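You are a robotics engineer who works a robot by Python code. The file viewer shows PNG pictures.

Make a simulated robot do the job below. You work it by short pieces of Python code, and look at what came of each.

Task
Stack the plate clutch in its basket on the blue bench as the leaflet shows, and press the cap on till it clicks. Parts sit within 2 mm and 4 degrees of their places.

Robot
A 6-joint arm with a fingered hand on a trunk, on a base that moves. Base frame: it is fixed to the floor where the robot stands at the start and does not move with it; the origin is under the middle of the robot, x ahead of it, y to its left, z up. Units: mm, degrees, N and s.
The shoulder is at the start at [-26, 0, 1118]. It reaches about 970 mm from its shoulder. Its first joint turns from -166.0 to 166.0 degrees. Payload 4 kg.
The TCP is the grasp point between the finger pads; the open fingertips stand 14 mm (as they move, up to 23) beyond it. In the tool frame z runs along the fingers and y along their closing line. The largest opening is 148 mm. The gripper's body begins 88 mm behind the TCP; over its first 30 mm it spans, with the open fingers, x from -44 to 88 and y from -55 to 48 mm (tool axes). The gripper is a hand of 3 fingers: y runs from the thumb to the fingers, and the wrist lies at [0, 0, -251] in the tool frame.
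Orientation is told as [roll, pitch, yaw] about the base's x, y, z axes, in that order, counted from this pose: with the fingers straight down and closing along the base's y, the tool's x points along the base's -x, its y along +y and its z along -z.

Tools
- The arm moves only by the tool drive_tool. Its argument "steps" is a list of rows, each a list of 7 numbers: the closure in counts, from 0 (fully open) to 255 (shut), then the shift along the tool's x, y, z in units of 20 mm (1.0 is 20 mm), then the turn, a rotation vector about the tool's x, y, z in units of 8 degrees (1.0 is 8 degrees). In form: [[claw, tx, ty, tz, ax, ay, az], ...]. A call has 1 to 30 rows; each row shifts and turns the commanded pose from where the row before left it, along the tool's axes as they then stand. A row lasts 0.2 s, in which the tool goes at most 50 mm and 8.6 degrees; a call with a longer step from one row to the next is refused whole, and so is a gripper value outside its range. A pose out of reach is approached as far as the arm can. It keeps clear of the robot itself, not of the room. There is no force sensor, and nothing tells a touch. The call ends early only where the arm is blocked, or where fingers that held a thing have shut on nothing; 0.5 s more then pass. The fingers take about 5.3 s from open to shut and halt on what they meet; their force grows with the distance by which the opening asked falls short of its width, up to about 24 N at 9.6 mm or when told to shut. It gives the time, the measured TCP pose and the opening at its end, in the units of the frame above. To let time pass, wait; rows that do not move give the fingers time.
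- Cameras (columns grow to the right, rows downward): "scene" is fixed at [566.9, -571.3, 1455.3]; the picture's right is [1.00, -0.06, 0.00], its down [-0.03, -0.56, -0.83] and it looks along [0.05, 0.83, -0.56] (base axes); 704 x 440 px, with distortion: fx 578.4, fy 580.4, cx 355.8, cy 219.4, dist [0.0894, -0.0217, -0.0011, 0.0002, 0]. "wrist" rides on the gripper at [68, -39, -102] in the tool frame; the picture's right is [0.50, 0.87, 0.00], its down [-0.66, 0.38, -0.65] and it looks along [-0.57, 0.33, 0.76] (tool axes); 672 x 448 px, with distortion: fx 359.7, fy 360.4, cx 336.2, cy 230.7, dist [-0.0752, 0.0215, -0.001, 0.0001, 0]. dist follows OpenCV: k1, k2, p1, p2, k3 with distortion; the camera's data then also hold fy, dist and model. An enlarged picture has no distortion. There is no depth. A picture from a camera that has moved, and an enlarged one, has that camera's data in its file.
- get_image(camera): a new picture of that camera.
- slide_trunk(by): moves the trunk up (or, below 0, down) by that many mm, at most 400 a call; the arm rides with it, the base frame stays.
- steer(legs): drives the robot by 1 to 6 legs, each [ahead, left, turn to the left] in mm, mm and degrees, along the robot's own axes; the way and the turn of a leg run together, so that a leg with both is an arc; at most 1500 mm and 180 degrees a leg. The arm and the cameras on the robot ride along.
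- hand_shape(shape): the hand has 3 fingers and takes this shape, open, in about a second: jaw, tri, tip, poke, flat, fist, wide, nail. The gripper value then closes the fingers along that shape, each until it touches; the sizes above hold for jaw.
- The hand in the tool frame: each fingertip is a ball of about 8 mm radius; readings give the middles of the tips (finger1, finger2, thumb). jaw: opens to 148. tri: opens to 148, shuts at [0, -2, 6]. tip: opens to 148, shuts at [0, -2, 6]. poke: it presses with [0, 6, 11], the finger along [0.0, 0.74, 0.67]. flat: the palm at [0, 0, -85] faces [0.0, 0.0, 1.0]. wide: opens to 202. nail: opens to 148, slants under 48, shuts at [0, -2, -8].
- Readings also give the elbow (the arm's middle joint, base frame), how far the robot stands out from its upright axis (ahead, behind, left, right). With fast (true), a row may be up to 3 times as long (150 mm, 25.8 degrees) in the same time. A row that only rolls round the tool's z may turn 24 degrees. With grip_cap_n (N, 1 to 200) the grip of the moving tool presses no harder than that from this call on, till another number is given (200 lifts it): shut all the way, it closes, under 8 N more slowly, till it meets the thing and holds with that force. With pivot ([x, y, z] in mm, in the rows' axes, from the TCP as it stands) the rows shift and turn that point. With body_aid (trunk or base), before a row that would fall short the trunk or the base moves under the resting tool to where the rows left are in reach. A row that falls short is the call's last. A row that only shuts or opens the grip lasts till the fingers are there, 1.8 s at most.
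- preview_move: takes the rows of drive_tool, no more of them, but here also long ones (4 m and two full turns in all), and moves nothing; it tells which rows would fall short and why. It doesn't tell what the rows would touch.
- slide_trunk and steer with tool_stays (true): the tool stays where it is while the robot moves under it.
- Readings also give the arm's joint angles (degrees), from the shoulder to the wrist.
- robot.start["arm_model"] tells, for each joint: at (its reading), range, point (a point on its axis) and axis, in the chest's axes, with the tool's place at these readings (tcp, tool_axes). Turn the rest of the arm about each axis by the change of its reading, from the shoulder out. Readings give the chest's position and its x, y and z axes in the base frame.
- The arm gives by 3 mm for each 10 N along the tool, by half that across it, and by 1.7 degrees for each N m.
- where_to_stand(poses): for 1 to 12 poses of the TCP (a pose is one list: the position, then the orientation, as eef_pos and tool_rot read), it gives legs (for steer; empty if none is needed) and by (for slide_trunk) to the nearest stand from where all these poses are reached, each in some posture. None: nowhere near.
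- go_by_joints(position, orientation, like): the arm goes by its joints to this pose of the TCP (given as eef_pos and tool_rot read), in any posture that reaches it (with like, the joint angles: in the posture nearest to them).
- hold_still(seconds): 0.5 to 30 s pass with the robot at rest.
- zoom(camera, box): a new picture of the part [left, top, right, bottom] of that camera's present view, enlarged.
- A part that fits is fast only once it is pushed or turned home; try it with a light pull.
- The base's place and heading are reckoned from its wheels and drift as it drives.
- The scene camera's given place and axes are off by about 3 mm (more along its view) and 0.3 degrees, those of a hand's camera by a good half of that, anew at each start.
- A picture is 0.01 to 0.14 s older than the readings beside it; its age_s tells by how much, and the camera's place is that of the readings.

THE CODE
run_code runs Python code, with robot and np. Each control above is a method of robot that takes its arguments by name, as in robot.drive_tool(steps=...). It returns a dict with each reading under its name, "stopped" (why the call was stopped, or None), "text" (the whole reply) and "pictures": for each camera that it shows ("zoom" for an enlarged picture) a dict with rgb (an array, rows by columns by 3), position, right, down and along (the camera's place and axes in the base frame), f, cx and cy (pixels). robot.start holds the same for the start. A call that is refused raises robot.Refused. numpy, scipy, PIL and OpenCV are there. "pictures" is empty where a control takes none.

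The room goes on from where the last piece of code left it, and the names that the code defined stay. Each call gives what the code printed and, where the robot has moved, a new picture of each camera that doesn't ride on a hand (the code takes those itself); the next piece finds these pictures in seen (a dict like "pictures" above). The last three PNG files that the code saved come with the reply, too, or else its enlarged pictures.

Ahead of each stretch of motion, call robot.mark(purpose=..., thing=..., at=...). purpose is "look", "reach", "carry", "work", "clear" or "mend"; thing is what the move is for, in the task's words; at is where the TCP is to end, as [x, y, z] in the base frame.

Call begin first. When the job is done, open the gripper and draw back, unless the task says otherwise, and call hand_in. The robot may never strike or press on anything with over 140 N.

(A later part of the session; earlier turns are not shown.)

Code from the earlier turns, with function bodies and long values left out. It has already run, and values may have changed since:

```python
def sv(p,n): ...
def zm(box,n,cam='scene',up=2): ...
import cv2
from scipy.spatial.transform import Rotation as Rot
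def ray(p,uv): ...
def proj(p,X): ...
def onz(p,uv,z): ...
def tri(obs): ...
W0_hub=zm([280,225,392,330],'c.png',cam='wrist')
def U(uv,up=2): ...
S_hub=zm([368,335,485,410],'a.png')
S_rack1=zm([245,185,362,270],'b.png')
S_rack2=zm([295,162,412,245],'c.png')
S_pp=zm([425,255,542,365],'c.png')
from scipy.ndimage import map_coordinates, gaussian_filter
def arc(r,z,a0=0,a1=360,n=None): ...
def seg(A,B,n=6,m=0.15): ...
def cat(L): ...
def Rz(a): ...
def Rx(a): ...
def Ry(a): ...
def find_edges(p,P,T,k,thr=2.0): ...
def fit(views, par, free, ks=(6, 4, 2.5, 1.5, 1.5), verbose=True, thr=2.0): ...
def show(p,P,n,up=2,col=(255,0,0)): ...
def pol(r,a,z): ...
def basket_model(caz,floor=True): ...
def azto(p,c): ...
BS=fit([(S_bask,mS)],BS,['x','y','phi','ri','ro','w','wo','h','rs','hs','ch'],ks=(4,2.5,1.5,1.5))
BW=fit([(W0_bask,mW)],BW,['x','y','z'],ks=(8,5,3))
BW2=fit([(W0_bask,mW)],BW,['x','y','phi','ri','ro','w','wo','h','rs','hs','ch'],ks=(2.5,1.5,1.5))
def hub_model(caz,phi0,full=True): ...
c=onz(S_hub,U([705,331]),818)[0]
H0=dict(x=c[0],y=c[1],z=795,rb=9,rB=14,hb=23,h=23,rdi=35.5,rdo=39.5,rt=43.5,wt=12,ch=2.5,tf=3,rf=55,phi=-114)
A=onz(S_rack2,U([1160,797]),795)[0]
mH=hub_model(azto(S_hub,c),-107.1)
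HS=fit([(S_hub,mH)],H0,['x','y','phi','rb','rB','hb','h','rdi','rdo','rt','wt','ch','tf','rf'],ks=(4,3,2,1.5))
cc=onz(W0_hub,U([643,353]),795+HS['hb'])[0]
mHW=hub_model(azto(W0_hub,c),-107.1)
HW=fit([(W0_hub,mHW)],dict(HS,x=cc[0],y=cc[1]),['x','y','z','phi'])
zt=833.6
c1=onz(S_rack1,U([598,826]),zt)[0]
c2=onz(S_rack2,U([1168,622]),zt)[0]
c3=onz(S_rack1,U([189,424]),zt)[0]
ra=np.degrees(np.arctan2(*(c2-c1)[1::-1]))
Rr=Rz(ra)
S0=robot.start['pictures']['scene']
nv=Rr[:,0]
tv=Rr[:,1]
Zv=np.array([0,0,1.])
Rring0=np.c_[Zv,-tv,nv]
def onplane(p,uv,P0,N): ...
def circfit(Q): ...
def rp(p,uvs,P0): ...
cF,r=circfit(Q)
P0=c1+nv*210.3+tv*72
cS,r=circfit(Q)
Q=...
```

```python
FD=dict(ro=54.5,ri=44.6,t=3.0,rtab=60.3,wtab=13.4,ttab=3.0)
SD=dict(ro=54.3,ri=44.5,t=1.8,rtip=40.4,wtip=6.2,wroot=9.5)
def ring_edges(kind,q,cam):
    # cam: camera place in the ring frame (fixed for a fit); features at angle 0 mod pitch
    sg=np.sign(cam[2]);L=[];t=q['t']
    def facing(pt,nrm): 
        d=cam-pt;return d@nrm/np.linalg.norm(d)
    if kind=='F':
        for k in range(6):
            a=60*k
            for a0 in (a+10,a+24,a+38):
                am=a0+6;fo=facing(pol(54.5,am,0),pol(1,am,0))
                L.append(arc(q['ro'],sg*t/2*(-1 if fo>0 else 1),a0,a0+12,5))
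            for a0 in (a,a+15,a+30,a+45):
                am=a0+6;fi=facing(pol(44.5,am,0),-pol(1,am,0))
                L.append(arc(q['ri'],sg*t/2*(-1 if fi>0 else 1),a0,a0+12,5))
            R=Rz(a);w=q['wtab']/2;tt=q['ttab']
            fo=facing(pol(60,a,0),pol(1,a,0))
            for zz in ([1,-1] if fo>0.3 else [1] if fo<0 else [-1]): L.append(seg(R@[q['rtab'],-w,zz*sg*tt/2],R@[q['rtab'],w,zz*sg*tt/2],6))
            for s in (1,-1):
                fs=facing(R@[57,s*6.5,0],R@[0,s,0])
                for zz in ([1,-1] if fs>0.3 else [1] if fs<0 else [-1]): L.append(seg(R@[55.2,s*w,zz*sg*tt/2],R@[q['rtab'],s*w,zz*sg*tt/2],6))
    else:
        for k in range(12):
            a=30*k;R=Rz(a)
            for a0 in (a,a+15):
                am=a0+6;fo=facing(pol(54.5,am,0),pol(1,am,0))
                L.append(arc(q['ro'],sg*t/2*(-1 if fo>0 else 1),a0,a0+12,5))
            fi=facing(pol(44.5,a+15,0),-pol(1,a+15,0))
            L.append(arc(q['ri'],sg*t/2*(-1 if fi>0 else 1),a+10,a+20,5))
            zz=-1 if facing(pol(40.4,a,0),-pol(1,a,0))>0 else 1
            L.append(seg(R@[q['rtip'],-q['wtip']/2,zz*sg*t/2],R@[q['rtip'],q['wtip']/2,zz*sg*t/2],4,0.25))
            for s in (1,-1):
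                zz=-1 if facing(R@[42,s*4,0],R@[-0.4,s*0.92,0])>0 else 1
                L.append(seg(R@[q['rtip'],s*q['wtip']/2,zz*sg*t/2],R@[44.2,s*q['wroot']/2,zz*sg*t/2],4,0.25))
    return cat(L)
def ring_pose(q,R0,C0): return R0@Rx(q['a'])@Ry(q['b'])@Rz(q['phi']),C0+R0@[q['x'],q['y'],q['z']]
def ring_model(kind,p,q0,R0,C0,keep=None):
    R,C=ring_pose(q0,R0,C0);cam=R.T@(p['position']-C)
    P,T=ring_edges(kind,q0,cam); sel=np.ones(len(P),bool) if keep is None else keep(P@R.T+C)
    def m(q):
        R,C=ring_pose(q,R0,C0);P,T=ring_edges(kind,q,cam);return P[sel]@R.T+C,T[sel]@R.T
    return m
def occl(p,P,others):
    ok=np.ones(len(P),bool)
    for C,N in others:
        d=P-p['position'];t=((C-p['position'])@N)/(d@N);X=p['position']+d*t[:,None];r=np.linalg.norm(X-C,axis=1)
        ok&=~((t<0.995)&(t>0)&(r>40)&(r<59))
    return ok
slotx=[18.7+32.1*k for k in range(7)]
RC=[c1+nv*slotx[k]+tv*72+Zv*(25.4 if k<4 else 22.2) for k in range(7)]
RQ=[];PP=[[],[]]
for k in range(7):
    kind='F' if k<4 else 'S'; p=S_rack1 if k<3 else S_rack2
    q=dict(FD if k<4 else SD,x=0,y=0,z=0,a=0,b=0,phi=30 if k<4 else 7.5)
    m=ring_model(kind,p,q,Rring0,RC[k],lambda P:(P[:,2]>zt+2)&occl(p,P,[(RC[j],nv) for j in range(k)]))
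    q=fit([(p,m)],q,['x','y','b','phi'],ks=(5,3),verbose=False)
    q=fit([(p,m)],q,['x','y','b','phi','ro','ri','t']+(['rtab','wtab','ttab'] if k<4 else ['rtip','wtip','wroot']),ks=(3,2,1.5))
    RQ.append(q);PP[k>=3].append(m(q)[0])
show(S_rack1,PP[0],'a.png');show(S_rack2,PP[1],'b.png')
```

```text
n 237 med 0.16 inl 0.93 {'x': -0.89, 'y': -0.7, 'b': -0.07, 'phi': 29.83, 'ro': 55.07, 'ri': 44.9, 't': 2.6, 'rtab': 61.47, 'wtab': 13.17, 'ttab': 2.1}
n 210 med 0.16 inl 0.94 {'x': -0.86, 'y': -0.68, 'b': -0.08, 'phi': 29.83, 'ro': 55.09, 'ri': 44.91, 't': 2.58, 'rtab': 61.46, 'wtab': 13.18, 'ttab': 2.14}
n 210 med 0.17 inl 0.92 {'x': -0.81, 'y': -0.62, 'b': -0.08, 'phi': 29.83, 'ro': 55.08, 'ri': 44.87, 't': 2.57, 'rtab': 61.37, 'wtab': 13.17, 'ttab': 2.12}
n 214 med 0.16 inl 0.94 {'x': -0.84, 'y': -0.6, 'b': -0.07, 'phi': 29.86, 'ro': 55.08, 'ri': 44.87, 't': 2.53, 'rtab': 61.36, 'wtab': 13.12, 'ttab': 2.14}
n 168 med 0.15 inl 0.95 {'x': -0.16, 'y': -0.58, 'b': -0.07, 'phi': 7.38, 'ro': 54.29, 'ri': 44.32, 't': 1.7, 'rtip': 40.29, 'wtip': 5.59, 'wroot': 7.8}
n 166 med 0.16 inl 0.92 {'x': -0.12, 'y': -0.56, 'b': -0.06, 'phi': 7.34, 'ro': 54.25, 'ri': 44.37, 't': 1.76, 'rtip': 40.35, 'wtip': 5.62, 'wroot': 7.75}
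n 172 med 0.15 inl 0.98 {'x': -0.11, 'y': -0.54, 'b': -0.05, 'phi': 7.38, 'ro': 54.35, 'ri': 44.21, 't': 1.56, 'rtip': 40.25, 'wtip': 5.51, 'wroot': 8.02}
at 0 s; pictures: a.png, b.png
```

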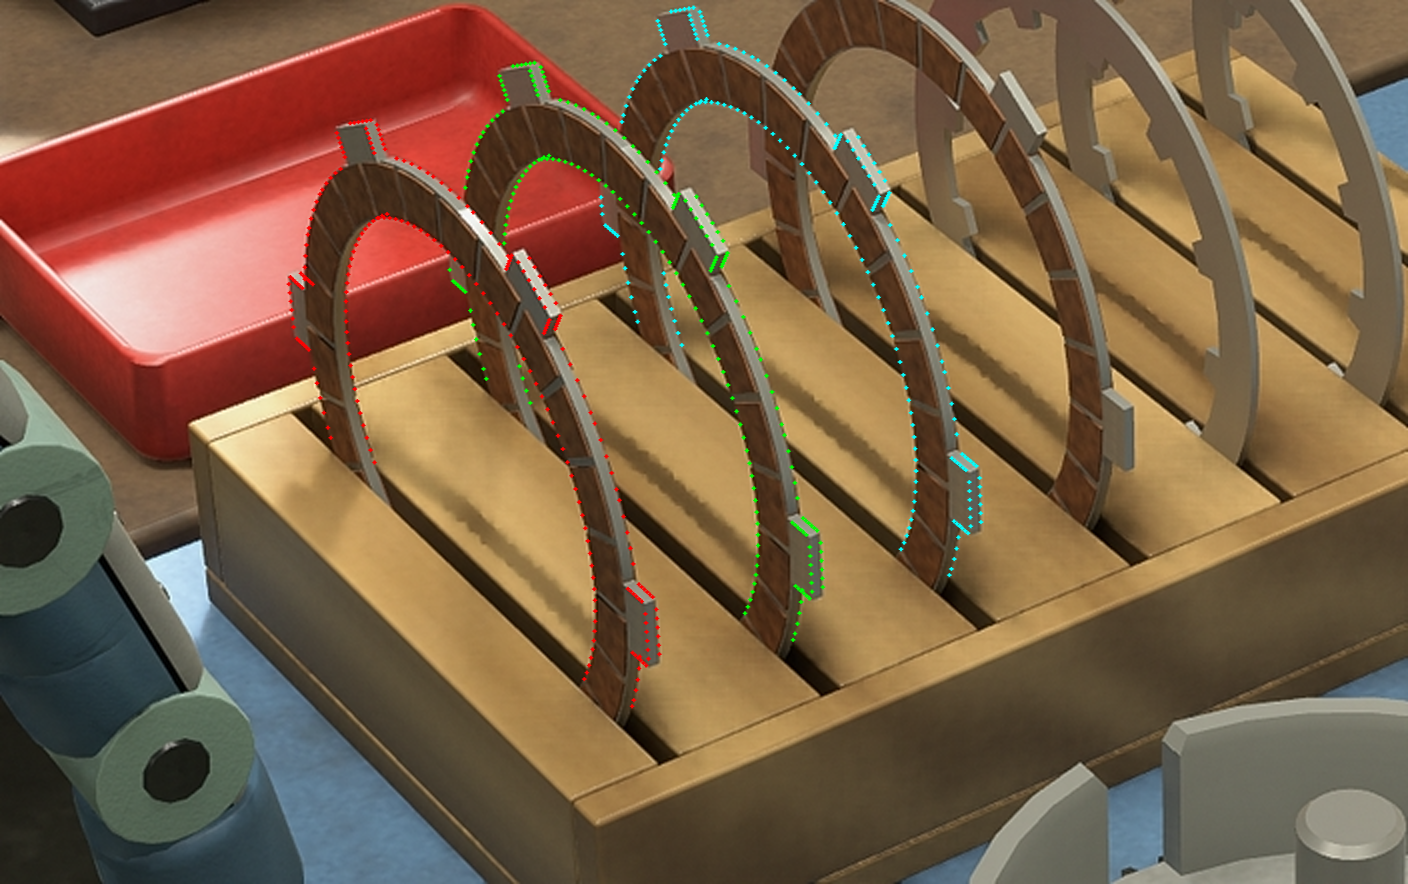

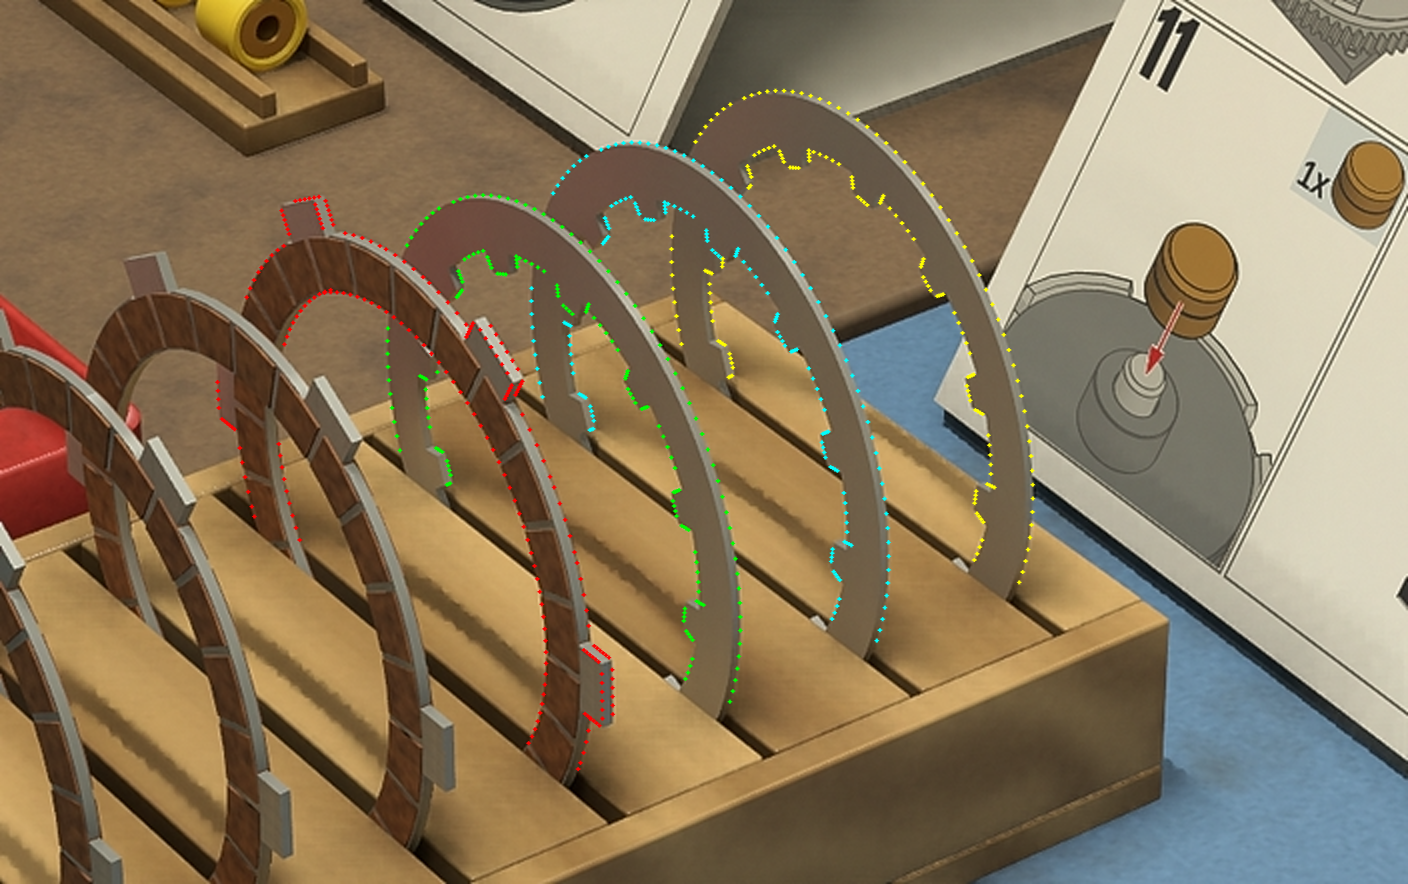

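```python
FD=dict(ro=55.08,ri=44.89,t=2.6,rtab=61.4,wtab=13.15,ttab=2.12)
SD=dict(ro=54.3,ri=44.3,t=1.65,rtip=40.3,wtip=5.58,wroot=7.85)
AM=robot.start['arm_model'];JI=[0,1,3,4,5,6]
AX=[np.array(AM['axis'][i])/np.linalg.norm(AM['axis'][i]) for i in JI];PT=[np.array(AM['point'][i]) for i in JI]
Q0=np.array([AM['at'][i] for i in JI]);LIM=np.array([AM['range'][i] for i in JI])
T0=np.array(AM['tool_axes']).T;TC0=np.array(AM['tcp'])
def rotv(v): return cv2.Rodrigues(np.asarray(v,float))[0]
def logR(R): return Rot.from_matrix(R).as_rotvec()
def fk(q,jac=False):
    R=np.eye(3);t=np.zeros(3);ax=[];pt=[]
    for a,p,d in zip(AX,PT,np.radians(np.array(q)-Q0)):
        ax.append(R@a);pt.append(R@p+t);Ri=rotv(a*d);t=t+R@(p-Ri@p);R=R@Ri
    P=R@TC0+t
    if jac: return P,R@T0,np.array([np.r_[np.cross(a,P-p),a*300] for a,p in zip(ax,pt)]).T,pt
    return P,R@T0
def ik(P,R,q,ch,it=60):
    cp,cR=ch;P=cR.T@(P-cp);R=cR.T@R;q=np.array(q,float)
    for _ in range(it):
        p,r,J,_p=fk(q,True);e=np.r_[P-p,300*logR(R@r.T)]
        if np.linalg.norm(e)<0.05:break
        d=np.degrees(np.linalg.solve(J.T@J+25*np.eye(6),J.T@e));q+=d*min(1,20/abs(d).max())
    return q,np.linalg.norm(e)
RD=np.diag([-1.,1,-1])
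def rpy2R(r): return Rot.from_euler('xyz',r,degrees=True).as_matrix()@RD
def R2rpy(R): return Rot.from_matrix(R@RD).as_euler('xyz',degrees=True)
CH0=(np.array(robot.start['chest position']),np.array(robot.start['chest axes']).T)
def chest_at(x,y,h): return (Rz(h)@CH0[0]+[x,y,0],Rz(h)@CH0[1])
def Rdown(yaw): return Rz(yaw)@RD
def Rlevel(az,tilt,up=True):
    z=pol(np.cos(np.radians(tilt)),az,-np.sin(np.radians(tilt)));x=pol(1,az-90,0)*(1 if up else -1);return np.c_[x,np.cross(z,x),z]
PPc=onz(S_pp,U([767,544]),815)[0];CAPc=onz(S_pp,U([413,123]),811)[0];print(PPc,CAPc,Rr.T@PPc,Rr.T@CAPc)
Bc=np.array([626.8,158.5,0])
wrap=lambda q:(q+180)%360-180
for (bn,bt,h) in [(140,-60,0),(140,-60,32),(130,-160,0),(130,-160,32),(120,-250,0),(130,-300,32)]:
    b=Rr@[bn,bt,0];ch=chest_at(b[0],b[1],h);print('base',bn,bt,h,b[:2])
    for k in (0,6):
        q,e=ik(RC[k]+Zv*56,Rdown(ra+90),[-30,30,70,0,60,-170],ch);print('  rack',k,q.round(0),round(e))
    for az in (32.5,92.5):
        P=Bc-pol(48,az,0)+Zv*875
        for s in ([0,50,130,0,-80,-170],[0,50,130,-120,80,0]):
            q,e=ik(P,Rlevel(az,16),s,ch);print('  level',az,wrap(q).round(0),round(e))
    for nm,P in (('pp',PPc),('cap',CAPc)):
        q,e=ik(P,Rdown(0),[0,30,70,0,60,-90],ch);print('  ',nm,q.round(0),round(e))
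```

```text
[817.17  76.48 815.  ] [774.62 213.16 811.  ] [ 731.04 -373.1   815.  ] [ 768.31 -234.89  811.  ]
base 140 -60 0 [150.36  24.32]
  rack 0 [ -37.   23.  116.   -8.   36. -169.] 0
  rack 6 [ -36.   47.   68.   -5.   59. -174.] 0
  level 32.5 [  4.  50. 141. -35. -90. 169.] 0
  level 32.5 [  4.  50. 141. 145.  90. -11.] 0
  level 92.5 [  16.   57.   90. -112.  -85. -157.] 0
  level 92.5 [16. 57. 90. 68. 85. 23.] 0
   pp [ -4.  65.  44.  -1.  63. -85.] 0
   cap [-16.  62.  53.  -3.  58. -73.] 0
base 140 -60 32 [150.36  24.32]
  rack 0 [  -6.   22.  115.   -1.   36. -173.] 0
  rack 6 [  -4.   46.   66.   -1.   59. -176.] 0
  level 32.5 [ 31.  52. 142. -31. -94. 173.] 0
  level 32.5 [ 31.  52. 142. 149.  94.  -7.] 0
  level 92.5 [  46.   59.   91. -108.  -87. -159.] 0
  level 92.5 [46. 59. 91. 72. 87. 21.] 0
   pp [ 27.  65.  45.   4.  62. -86.] 0
   cap [ 15.  62.  53.   2.  58. -74.] 0
base 130 -160 0 [195.48 -65.48]
  rack 0 [ -49.   27.  110.  -10.   38. -156.] 0
  rack 6 [ -44.   52.   60.   -6.   63. -165.] 0
  level 32.5 [-16.  53. 146. -15. -99. 171.] 0
  level 32.5 [-16.  53. 146. 165.  99.  -9.] 0
  level 92.5 [   8.   53.  104. -104.  -78. -165.] 0
  level 92.5 [  8.  53. 104.  76.  78.  15.] 0
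   pp [-12.  58.  59.  -2.  55. -77.] 0
   cap [-25.  60.  57.  -4.  55. -63.] 0
base 130 -160 32 [195.48 -65.48]
  rack 0 [ -18.   25.  109.   -4.   39. -159.] 0
  rack 6 [ -13.   51.   57.   -2.   64. -167.] 0
  level 32.5 [  10.   52.  146.  -10. -100.  177.] 0
  level 32.5 [ 10.  52. 146. 170. 100.  -3.] 0
  level 92.5 [  37.   54.  105.  -99.  -81. -166.] 0
  level 92.5 [ 37.  54. 105.  81.  81.  14.] 0
   pp [ 18.  59.  59.   3.  55. -78.] 0
   cap [  6.  60.  56.   1.  56. -65.] 0
base 120 -250 0 [ 235.24 -146.84]
  rack 0 [ -59.   32.  101.  -10.   43. -147.] 0
  rack 6 [ -52.   60.   45.   -7.   70. -159.] 0
  level 32.5 [ -37.   54.  145.    6. -100.  178.] 0
  level 32.5 [ -37.   54.  145. -174.  100.   -2.] 0
  level 92.5 [  -2.   51.  112.  -93.  -74. -171.] 0
  level 92.5 [ -2.  51. 112.  87.  74.   9.] 0
   pp [-20.  56.  65.  -3.  52. -68.] 0
   cap [-32.  61.  56.  -5.  56. -55.] 0
base 130 -300 32 [ 270.46 -183.71]
  rack 0 [ -33.   33.   95.   -6.   45. -144.] 0
  rack 6 [ -24.   63.   33.   -3.   76. -156.] 0
  level 32.5 [ -22.   52.  144.   22.  -96. -174.] 0
  level 32.5 [ -22.   52.  144. -158.   96.    6.] 0
  level 92.5 [  21.   50.  119.  -82.  -76. -176.] 0
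  level 92.5 [ 21.  50. 119.  98.  76.   4.] 0
   pp [  6.  53.  70.   1.  49. -65.] 0
   cap [ -6.  60.  57.  -1.  56. -52.] 0
at 0 s; pictures: none, as the robot has not moved
```

```python
th=25;b=Rr@[120,-120,0];leg=Rz(-th/2)@b/np.sinc(th/360);print(leg)
robot.mark(purpose='reach',thing='hub',at=[612,0,1100])
r=robot.steer(legs=[[round(leg[0]),round(leg[1]),th]]);print(r['text']);ST=r
print({k:{kk:(v if kk!='rgb' else 0) for kk,v in p.items()} for k,p in r['pictures'].items()})
w=robot.get_image(camera='wrist');print(w.keys());p=w['pictures']['wrist'];sv(p,'a.png')
R=rpy2R(r['tool_rot']);print(R.T@(p['position']-r['eef_pos']),(R.T@np.c_[p['right'],p['down'],p['along']]).round(4).tolist())
R=rpy2R(robot.start['tool_rot']);p=W0_hub;print(R.T@(p['position']-robot.start['eef_pos']),(R.T@np.c_[p['right'],p['down'],p['along']]).round(4).tolist())
```

```text
[154.89 -72.6    0.  ]
time_s: 2.0
eef_pos: [612.2, 0.4, 1099.8]
tool_rot: [0.0, 0.0, 25.1]
opening: 148.0
shape: jaw
fingertips: [[70.9, 41.2, 6.1], [-70.7, 41.3, 6.0], [-0.2, -82.2, 6.1]]
joint angles: [20.8, 9.5, 0.0, 98.6, 3.1, 64.5, -112.0]
elbow: [281.2, -23.1, 1465.3]
trunk travel left (down, up): [-268.0, 49.0]
robot x, y, heading: [165.8, -37.7, 25.0]
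stands out: [504.0, 282.0, 336.0, 260.0]
chest position: [114.7, -61.8, 1121.4]
chest axes: [[0.8958, 0.422, -0.1394], [-0.4262, 0.9046, 0.0001], [0.1262, 0.0593, 0.9902]]
{}
dict_keys(['stopped', 'text', 'taken', 'pictures'])
[  67.94  -38.96 -101.  ] [[0.5028, -0.6537, -0.5654], [0.8643, 0.38, 0.3294], [-0.0004, -0.6544, 0.7561]]
[  67.83  -39.04 -100.37] [[0.5017, -0.6546, -0.5654], [0.865, 0.3803, 0.3273], [0.0007, -0.6533, 0.757]]
at 2 s; pictures: scene, a.png
```

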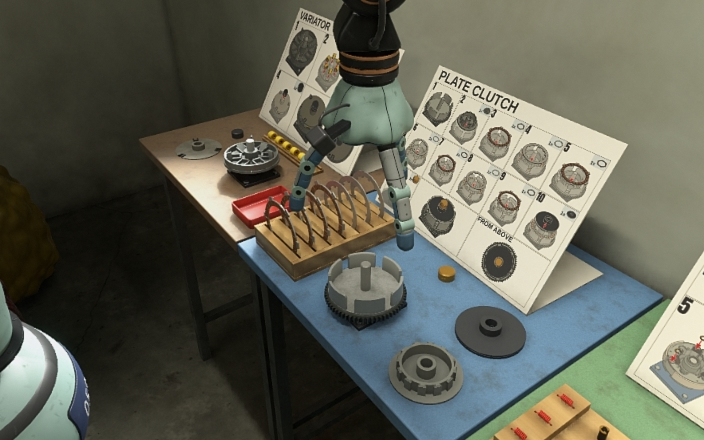

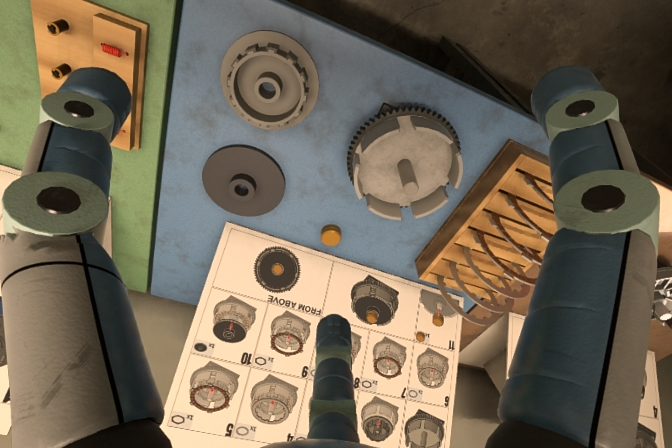

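```python
print(seen['scene']['position'])
def full(cam): return robot.get_image(camera=cam)['pictures'][cam]
def zoom_on(cam,P,margin=1.1,pf=None):
    pf=pf or full(cam);uv=proj(pf,P);H,W=pf['rgb'].shape[:2]
    lo=uv.min(0);hi=uv.max(0);c=(lo+hi)/2;h=(hi-lo)/2*margin;h=np.maximum(h,[W/12.2,H/12.2])
    box=[int(max(0,c[0]-h[0])),int(max(0,c[1]-h[1])),int(min(W,c[0]+h[0])),int(min(H,c[1]+h[1]))]
    return robot.zoom(camera=cam,box=box)['pictures']['zoom']
def cyl(c,r,h): return np.vstack([arc(r,0,n=24)[0],arc(r,h,n=24)[0]])+c
xyz=lambda q:np.array([q['x'],q['y'],q['z']])
W1=full('wrist')
W1b=zoom_on('wrist',cyl(xyz(BW),68,40));W1h=zoom_on('wrist',cyl(xyz(HW),58,23));W1p=zoom_on('wrist',np.vstack([cyl(PPc-[0,0,20],56,20),cyl(CAPc-[0,0,16],16,16)]))
W1r=zoom_on('wrist',np.vstack([RC[0]+[0,0,55],RC[0]-tv*70-Zv*30,RC[6]-tv*70-Zv*30,RC[6]+Zv*60+tv*30]))
m1=basket_model(azto(W1b,xyz(BW)));show(W1b,m1(BW)[0],'a.png')
m2=hub_model(azto(W1h,xyz(HW)),-107.3);show(W1h,m2(HW)[0],'b.png');show(W1p,np.array([PPc,CAPc]),'c.png')
```

```text
[ 566.9 -571.3 1455.3]
at 2 s; pictures: a.png, b.png, c.png
```

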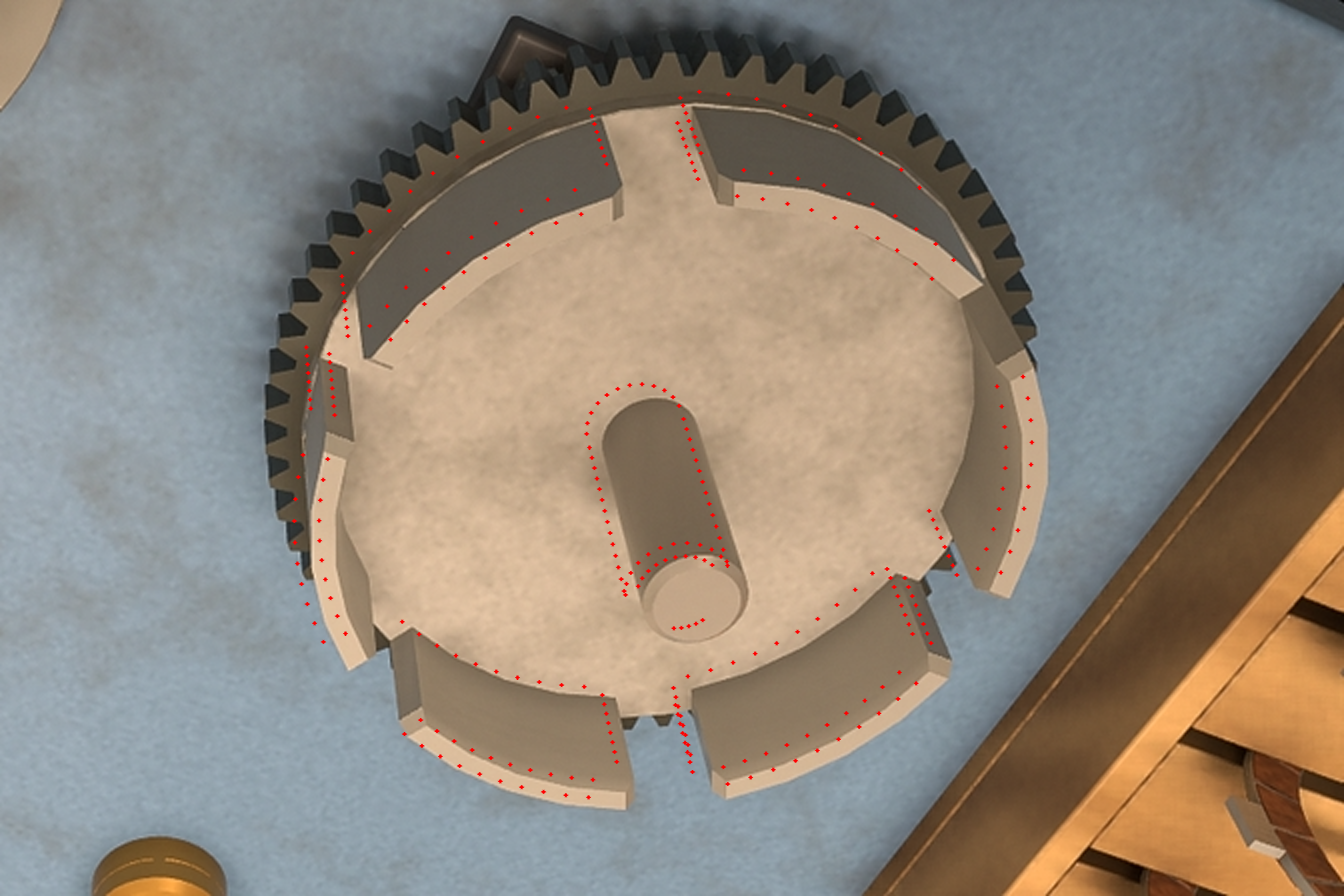

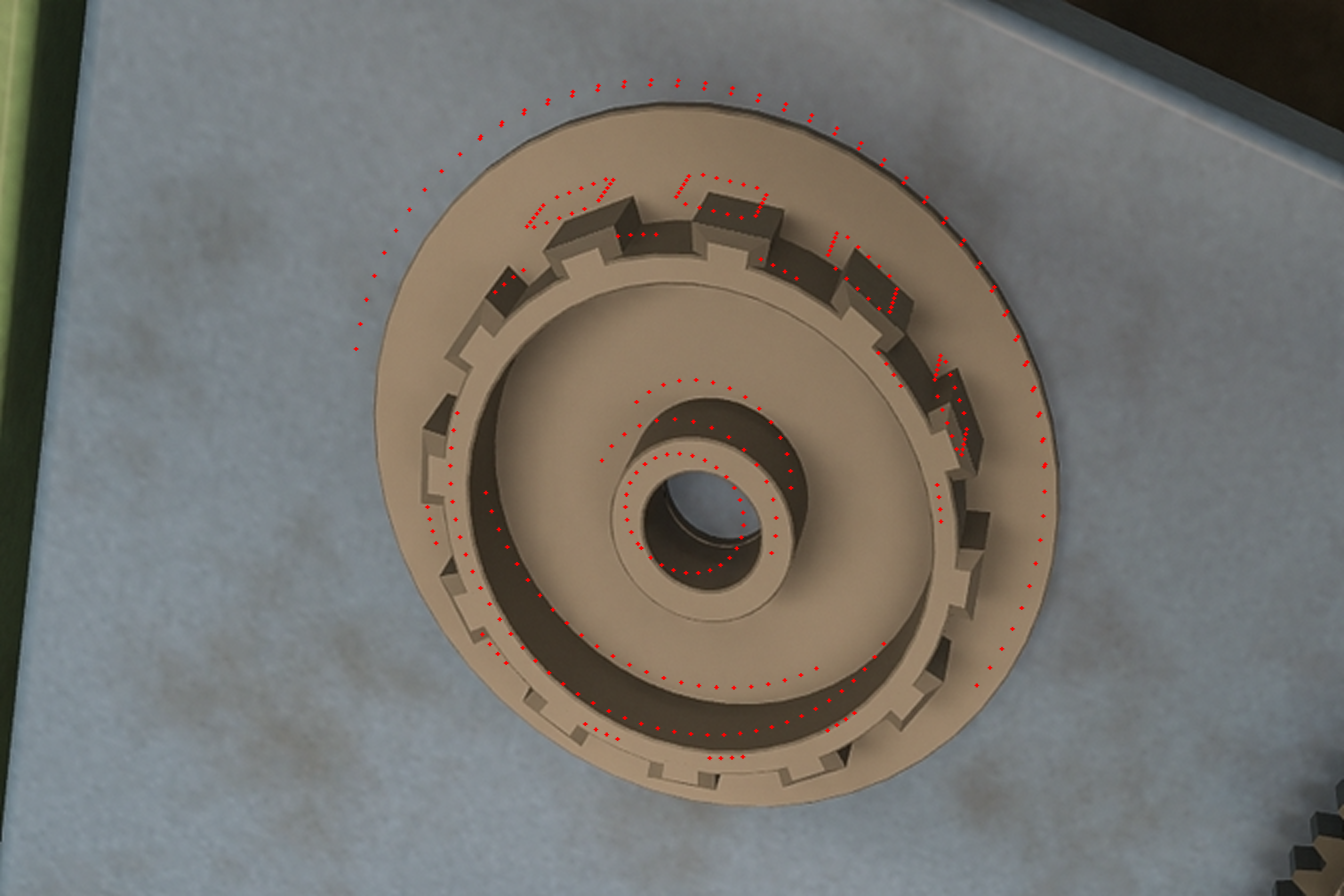

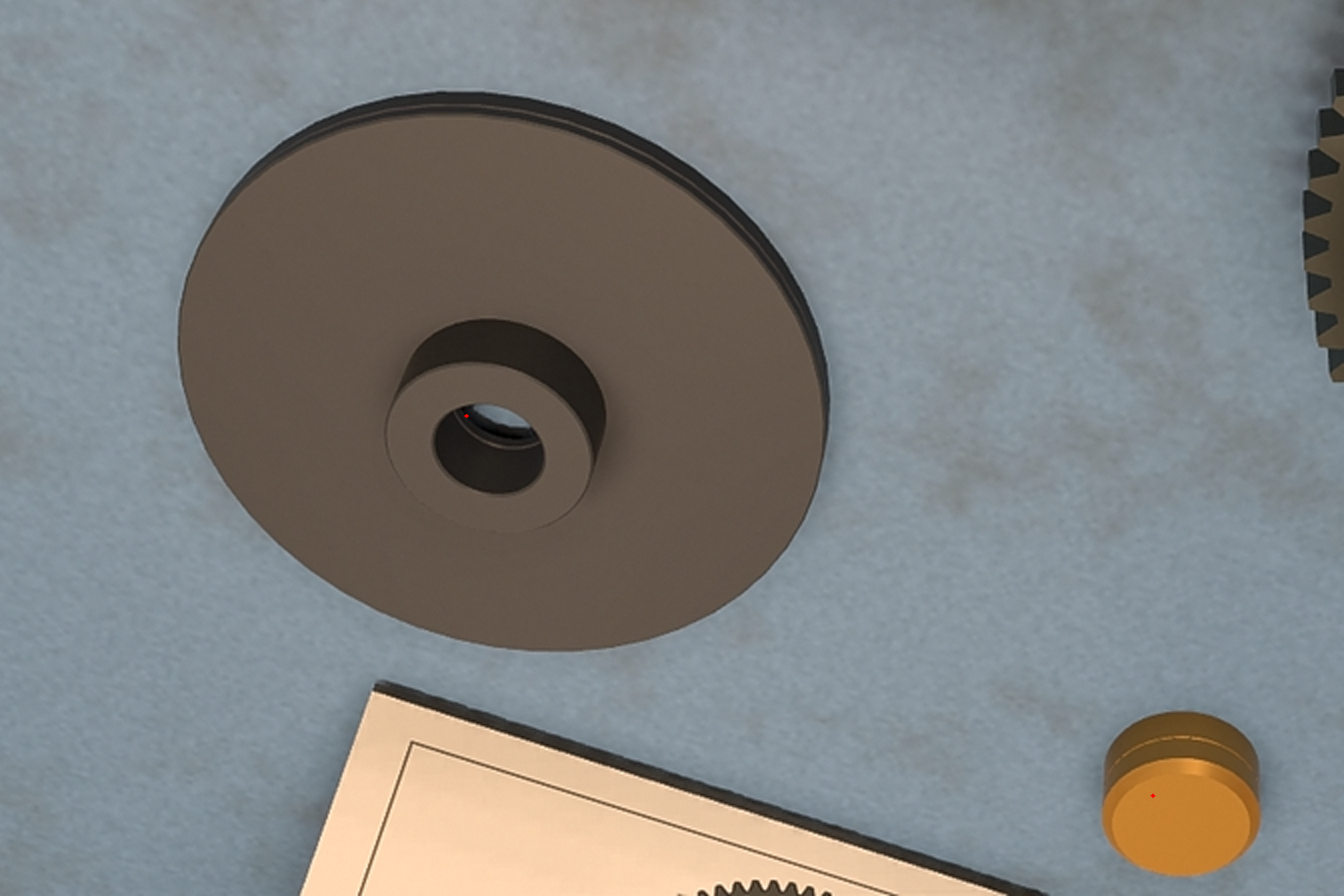

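```python
def coarse(p,m,par,keys=('x','y'),rng=5,step=0.5):
    if '_g' not in p: p['_g']=gaussian_filter(p['rgb'].astype(float),(0.7,0.7,0))
    g=gaussian_filter(p['rgb'].astype(float),(1.2,1.2,0));gy,gx=np.gradient(g,axis=(0,1))
    P,T=m(par);D=[m(dict(par,**{k:par[k]+1}))[0]-P for k in keys]
    uv=proj(p,P);t=proj(p,P+0.05*T)-uv;t/=np.linalg.norm(t,axis=1,keepdims=True)+1e-12
    H,W=gx.shape[:2];best=(-1,None)
    import itertools
    for d in itertools.product(*[np.arange(-rng,rng+.01,step)]*len(keys)):
        u=proj(p,P+sum(a*b for a,b in zip(d,D))).round().astype(int);ok=(u[:,0]>=0)&(u[:,0]<W)&(u[:,1]>=0)&(u[:,1]<H);u=u[ok]
        s=np.sqrt(np.linalg.norm(-t[ok,1:]*gx[u[:,1],u[:,0]]+t[ok,:1]*gy[u[:,1],u[:,0]],axis=1)).sum()
        if s>best[0]:best=(s,d)
    return dict(par,**{k:par[k]+a for k,a in zip(keys,best[1])})
B1=fit([(W1b,m1)],coarse(W1b,m1,BW2),['x','y','z','phi'],ks=(3,2,1.5))
fit([(W1b,m1)],dict(B1,rx=0,ry=0),['x','y','z','phi','rx','ry'],ks=(2,1.5))
H1=fit([(W1h,m2)],coarse(W1h,m2,HW),['x','y','z','phi'],ks=(3,2,1.5))
fit([(W1h,m2)],H1,['x','y','phi','rb','rB','hb','h','rdi','rdo','rt','wt','ch','tf','rf'],ks=(2,1.5))
def pp_model(caz):
    def m(q):
        P,T=cat([arc(q['rb'],q['h'],0,355,30),arc(q['rB'],q['h'],caz-85,caz+85,20),arc(q['rB'],q['t'],caz-70,caz+70,14),arc(q['r'],q['t'],caz+95,caz+265,50),arc(q['r'],0,caz-70,caz+70,40)])
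        R=Rx(q.get('rx',0))@Ry(q.get('ry',0));return P@R.T+xyz(q),T@R.T
    return m
def cap_model(caz):
    def m(q):
        P,T=cat([arc(q['r'],q['h']-q['ch'],caz-90,caz+90,20),arc(q['r'],0,caz-80,caz+80,20),arc(q['r']-q['ch'],q['h'],caz-60,caz+60,14),arc(q['r'],q['h']-q['ch'],caz+90,caz+270,20)]+[seg(pol(q['r'],caz+s*89,0),pol(q['r'],caz+s*89,q['h']-q['ch']),8) for s in (1,-1)])
        R=Rx(q.get('rx',0))@Ry(q.get('ry',0));return P@R.T+xyz(q),T@R.T
    return m
mp=pp_model(azto(S_pp,PPc));mc=cap_model(azto(S_pp,CAPc))
PS=fit([(S_pp,mp)],dict(x=PPc[0],y=PPc[1],z=795,rb=9,rB=17,h=19,t=5.5,r=54.5),['x','y','rb','rB','h','t','r'],ks=(6,4,2,1.5))
CS=fit([(S_pp,mc)],dict(x=CAPc[0],y=CAPc[1],z=795,h=16,r=15,ch=2),['x','y','h','r','ch'],ks=(5,3,2,1.5))
show(S_pp,[mp(PS)[0],mc(CS)[0]],'a.png')
mp1=pp_model(azto(W1p,PPc));mc1=cap_model(azto(W1p,CAPc))
P1=fit([(W1p,mp1)],coarse(W1p,mp1,dict(PS,z=H1['z']),rng=9),['x','y','z'],ks=(3,2,1.5))
C1=fit([(W1p,mc1)],coarse(W1p,mc1,dict(CS,z=H1['z']),rng=9),['x','y'],ks=(3,2,1.5))
show(W1p,[mp1(P1)[0],mc1(C1)[0]],'b.png')
for a,b in ((B1,BS),(H1,HS),(P1,PS),(C1,CS)): print(xyz(a)-xyz(b))
```

```text
n 289 med 0.23 inl 0.9 {'x': 625.57, 'y': 162.78, 'z': 827.24, 'phi': 2.99}
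n 284 med 0.21 inl 0.9 {'x': 625.57, 'y': 162.64, 'z': 827.37, 'phi': 2.98, 'rx': -0.13, 'ry': -0.1}
n 310 med 0.24 inl 0.84 {'x': 703.44, 'y': 4.8, 'z': 797.64, 'phi': -107.06}
n 319 med 0.16 inl 0.94 {'x': 703.0, 'y': 4.56, 'phi': -107.08, 'rb': 9.15, 'rB': 13.85, 'hb': 23.31, 'h': 23.08, 'rdi': 35.48, 'rdo': 39.02, 'rt': 42.77, 'wt': 11.37, 'ch': 1.88, 'tf': 4.26, 'rf': 53.97}
n 154 med 0.16 inl 0.94 {'x': 816.45, 'y': 74.95, 'rb': 9.03, 'rB': 16.82, 'h': 21.28, 't': 7.33, 'r': 54.09}
n 87 med 0.15 inl 0.97 {'x': 774.71, 'y': 213.56, 'h': 15.74, 'r': 14.94, 'ch': 2.02}
n 154 med 0.18 inl 0.97 {'x': 815.93, 'y': 81.79, 'z': 798.27}
n 88 med 0.16 inl 0.99 {'x': 773.31, 'y': 220.55}
[-1.18  5.84  2.54]
[0.44 5.59 2.64]
[-0.52  6.83  3.27]
[-1.4   6.99  2.64]
at 2 s; pictures: a.png, b.png
```

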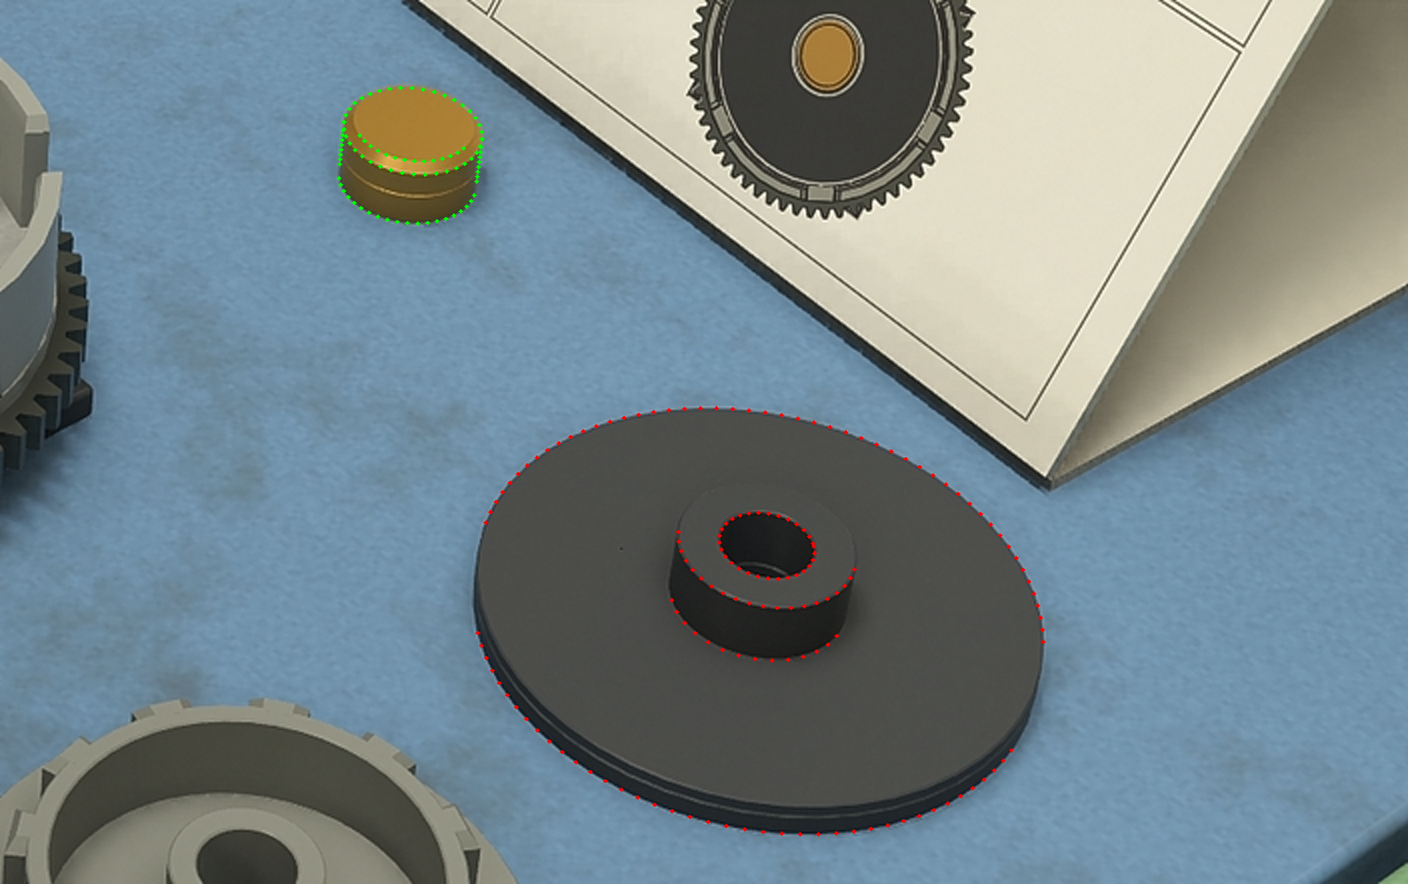

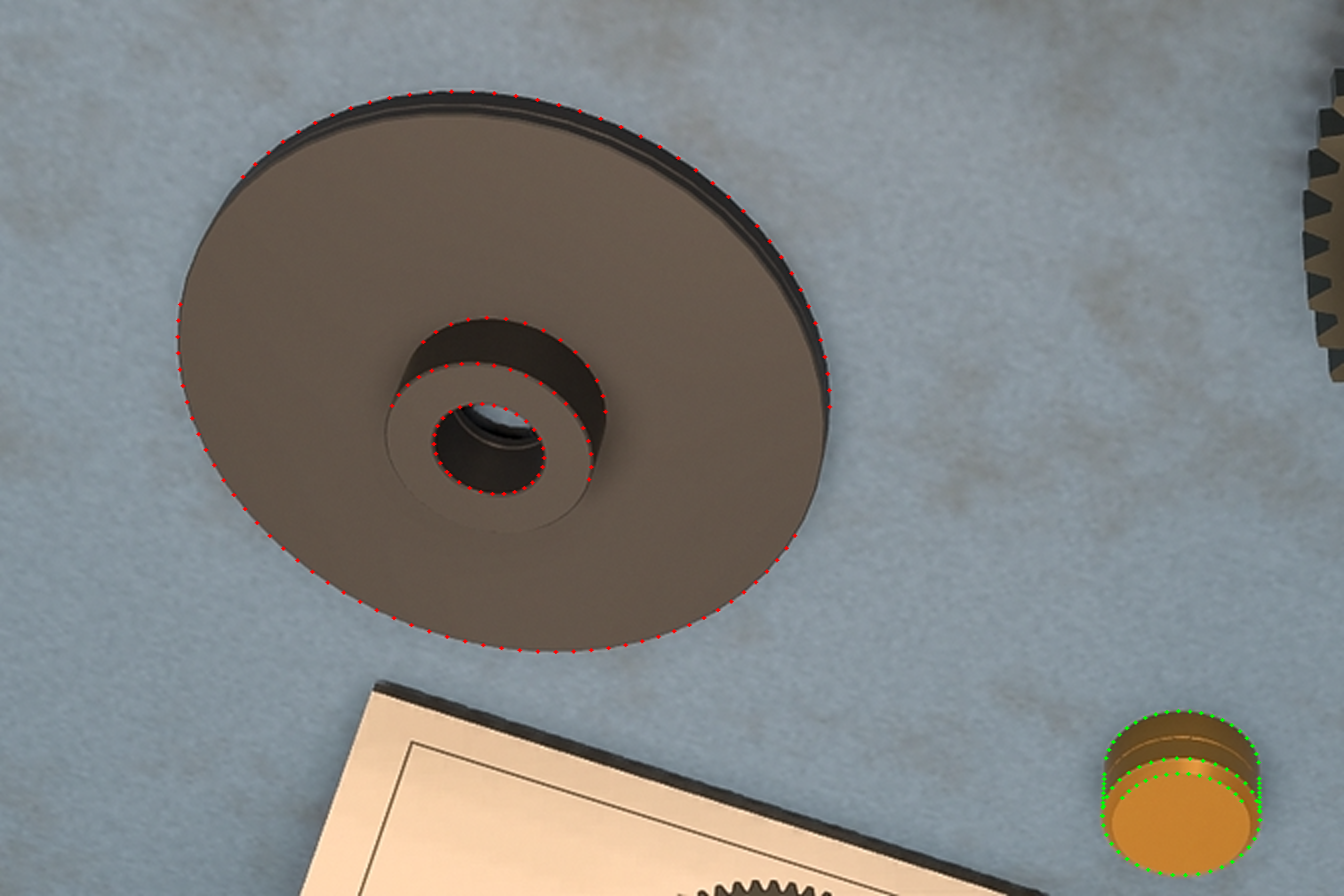

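```python
CMD=[np.array(ST['eef_pos']),rpy2R(ST['tool_rot'])];LOG=[]
def cl(op): return float(np.clip(255*(1-op/148),0,255))
def rows_from(poses,claws,start=None):
    P,R=start or CMD;rows=[]
    if np.isscalar(claws): claws=[claws]*len(poses)
    for (P2,R2),c in zip(poses,claws):
        rows.append([float(c)]+(R.T@(P2-P)/20).tolist()+(np.degrees(logR(R.T@R2))/8).tolist());P,R=P2,R2
    return rows
def resample(dense,v=40,w=7.5,nmin=1,ease=True):
    d=np.array([max(np.linalg.norm(b[0]-a[0])/v,np.degrees(np.linalg.norm(logR(a[1].T@b[1])))/w) for a,b in zip(dense,dense[1:])])+1e-9
    s=np.r_[0,np.cumsum(d)];n=max(nmin,1)
    while True:
        wt=np.ones(n)
        if ease and n>=3: wt[0]=wt[-1]=0.45
        if ease and n>=7: wt[1]=wt[-2]=0.8;wt[-1]=0.3
        if wt.sum()>=s[-1]-1e-6:break
        n+=1
    out=[]
    for u in np.cumsum(wt)/wt.sum()*s[-1]:
        i=min(np.searchsorted(s,u)-1,len(d)-1);f=(u-s[i])/d[i];a,b=dense[i],dense[i+1]
        out.append((a[0]+f*(b[0]-a[0]),a[1]@rotv(f*logR(a[1].T@b[1]))))
    return out
def dense_path(wps,start=None,blend=25):
    wps=[tuple(start or CMD)]+[(np.array(P,float),R) for P,R in wps]
    lerp=lambda a,b,f:(a[0]+f*(b[0]-a[0]),a[1]@rotv(f*logR(a[1].T@b[1])))
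    out=[wps[0]]
    for i in range(1,len(wps)-1):
        a,b,c=wps[i-1:i+2];f1=min(.5,blend/(np.linalg.norm(b[0]-a[0])+1e-6));f2=min(.5,blend/(np.linalg.norm(b[0]-c[0])+1e-6))
        A=lerp(b,a,f1);C=lerp(b,c,f2)
        out+=[lerp(lerp(A,b,u),lerp(b,C,u),u) for u in np.linspace(0,1,9)]
    return out+[wps[-1]]
def run(poses,claws,**kw):
    global ST
    if np.isscalar(claws): claws=[claws]*len(poses)
    for i in range(0,len(poses),30):
        ps=poses[i:i+30];ST=robot.drive_tool(steps=rows_from(ps,claws[i:i+30]),**kw);CMD[:]=ps[-1]
        P=np.array(ST['eef_pos']);R=rpy2R(ST['tool_rot']);LOG.append((CMD[0].copy(),CMD[1].copy(),P,R))
        print('t',ST['time_s'],'rows',len(ps),'pos',P,'err',P-CMD[0],np.degrees(logR(R@CMD[1].T)),'open',ST['opening'],ST['fingertips'],'q',ST['joint angles'],'trunk',ST['trunk travel left (down, up)'])
        if ST['stopped'] or np.linalg.norm(P-CMD[0])>25:
            print('STOPPED',ST['text']);CMD[:]=[P,R];raise RuntimeError('stopped')
    return ST
def move(wps,claw,v=40,w=7.5,nmin=1,blend=25,**kw): return run(resample(dense_path(wps,blend=blend),v,w,nmin),claw,**kw)
HD=dict(rb=9.1,rB=13.9,hb=23,h=23,rdi=35.4,rdo=39.15,rt=42.85,wt=11.38,ch=1.9,tf=4,rf=54.1)
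hubP=np.array([703.1,4.6,797.6])
robot.mark(purpose='reach',thing='hub',at=[703,5,820])
move([(hubP+[0,0,110],Rdown(-25)),(hubP+[0,0,58],Rdown(-25))],cl(34),nmin=19,blend=50)
print(ST['pictures'].keys())
W2=full('wrist');W2h=zoom_on('wrist',cyl(hubP,56,23));m2=hub_model(azto(W2h,hubP),-107)
show(W2h,m2(dict(H1,**HD))[0],'a.png');sv(W2,'b.png')
S2=zoom_on('scene',cyl(hubP,56,150));show(S2,np.array(ST['fingertips'])@CMD[1].T+CMD[0],'c.png')
print(CMD[1].T@(W2['position']-CMD[0]))
```

```text
t 6.1 rows 19 pos [701.8   3.8 856.3] err [-1.3 -0.8  0.7] [0.13 0.05 0.1 ] open 33.5 [[20.4, 12.2, 6.1], [-21.1, 12.4, 6.3], [-0.3, -24.7, 6.7]] q [20.0, 40.8, 0.0, 89.6, 4.2, 42.2, -62.8] trunk [-268.0, 49.0]
dict_keys([])
[  67.32  -40.44 -103.5 ]
at 6 s; pictures: scene, a.png, b.png, c.png
```

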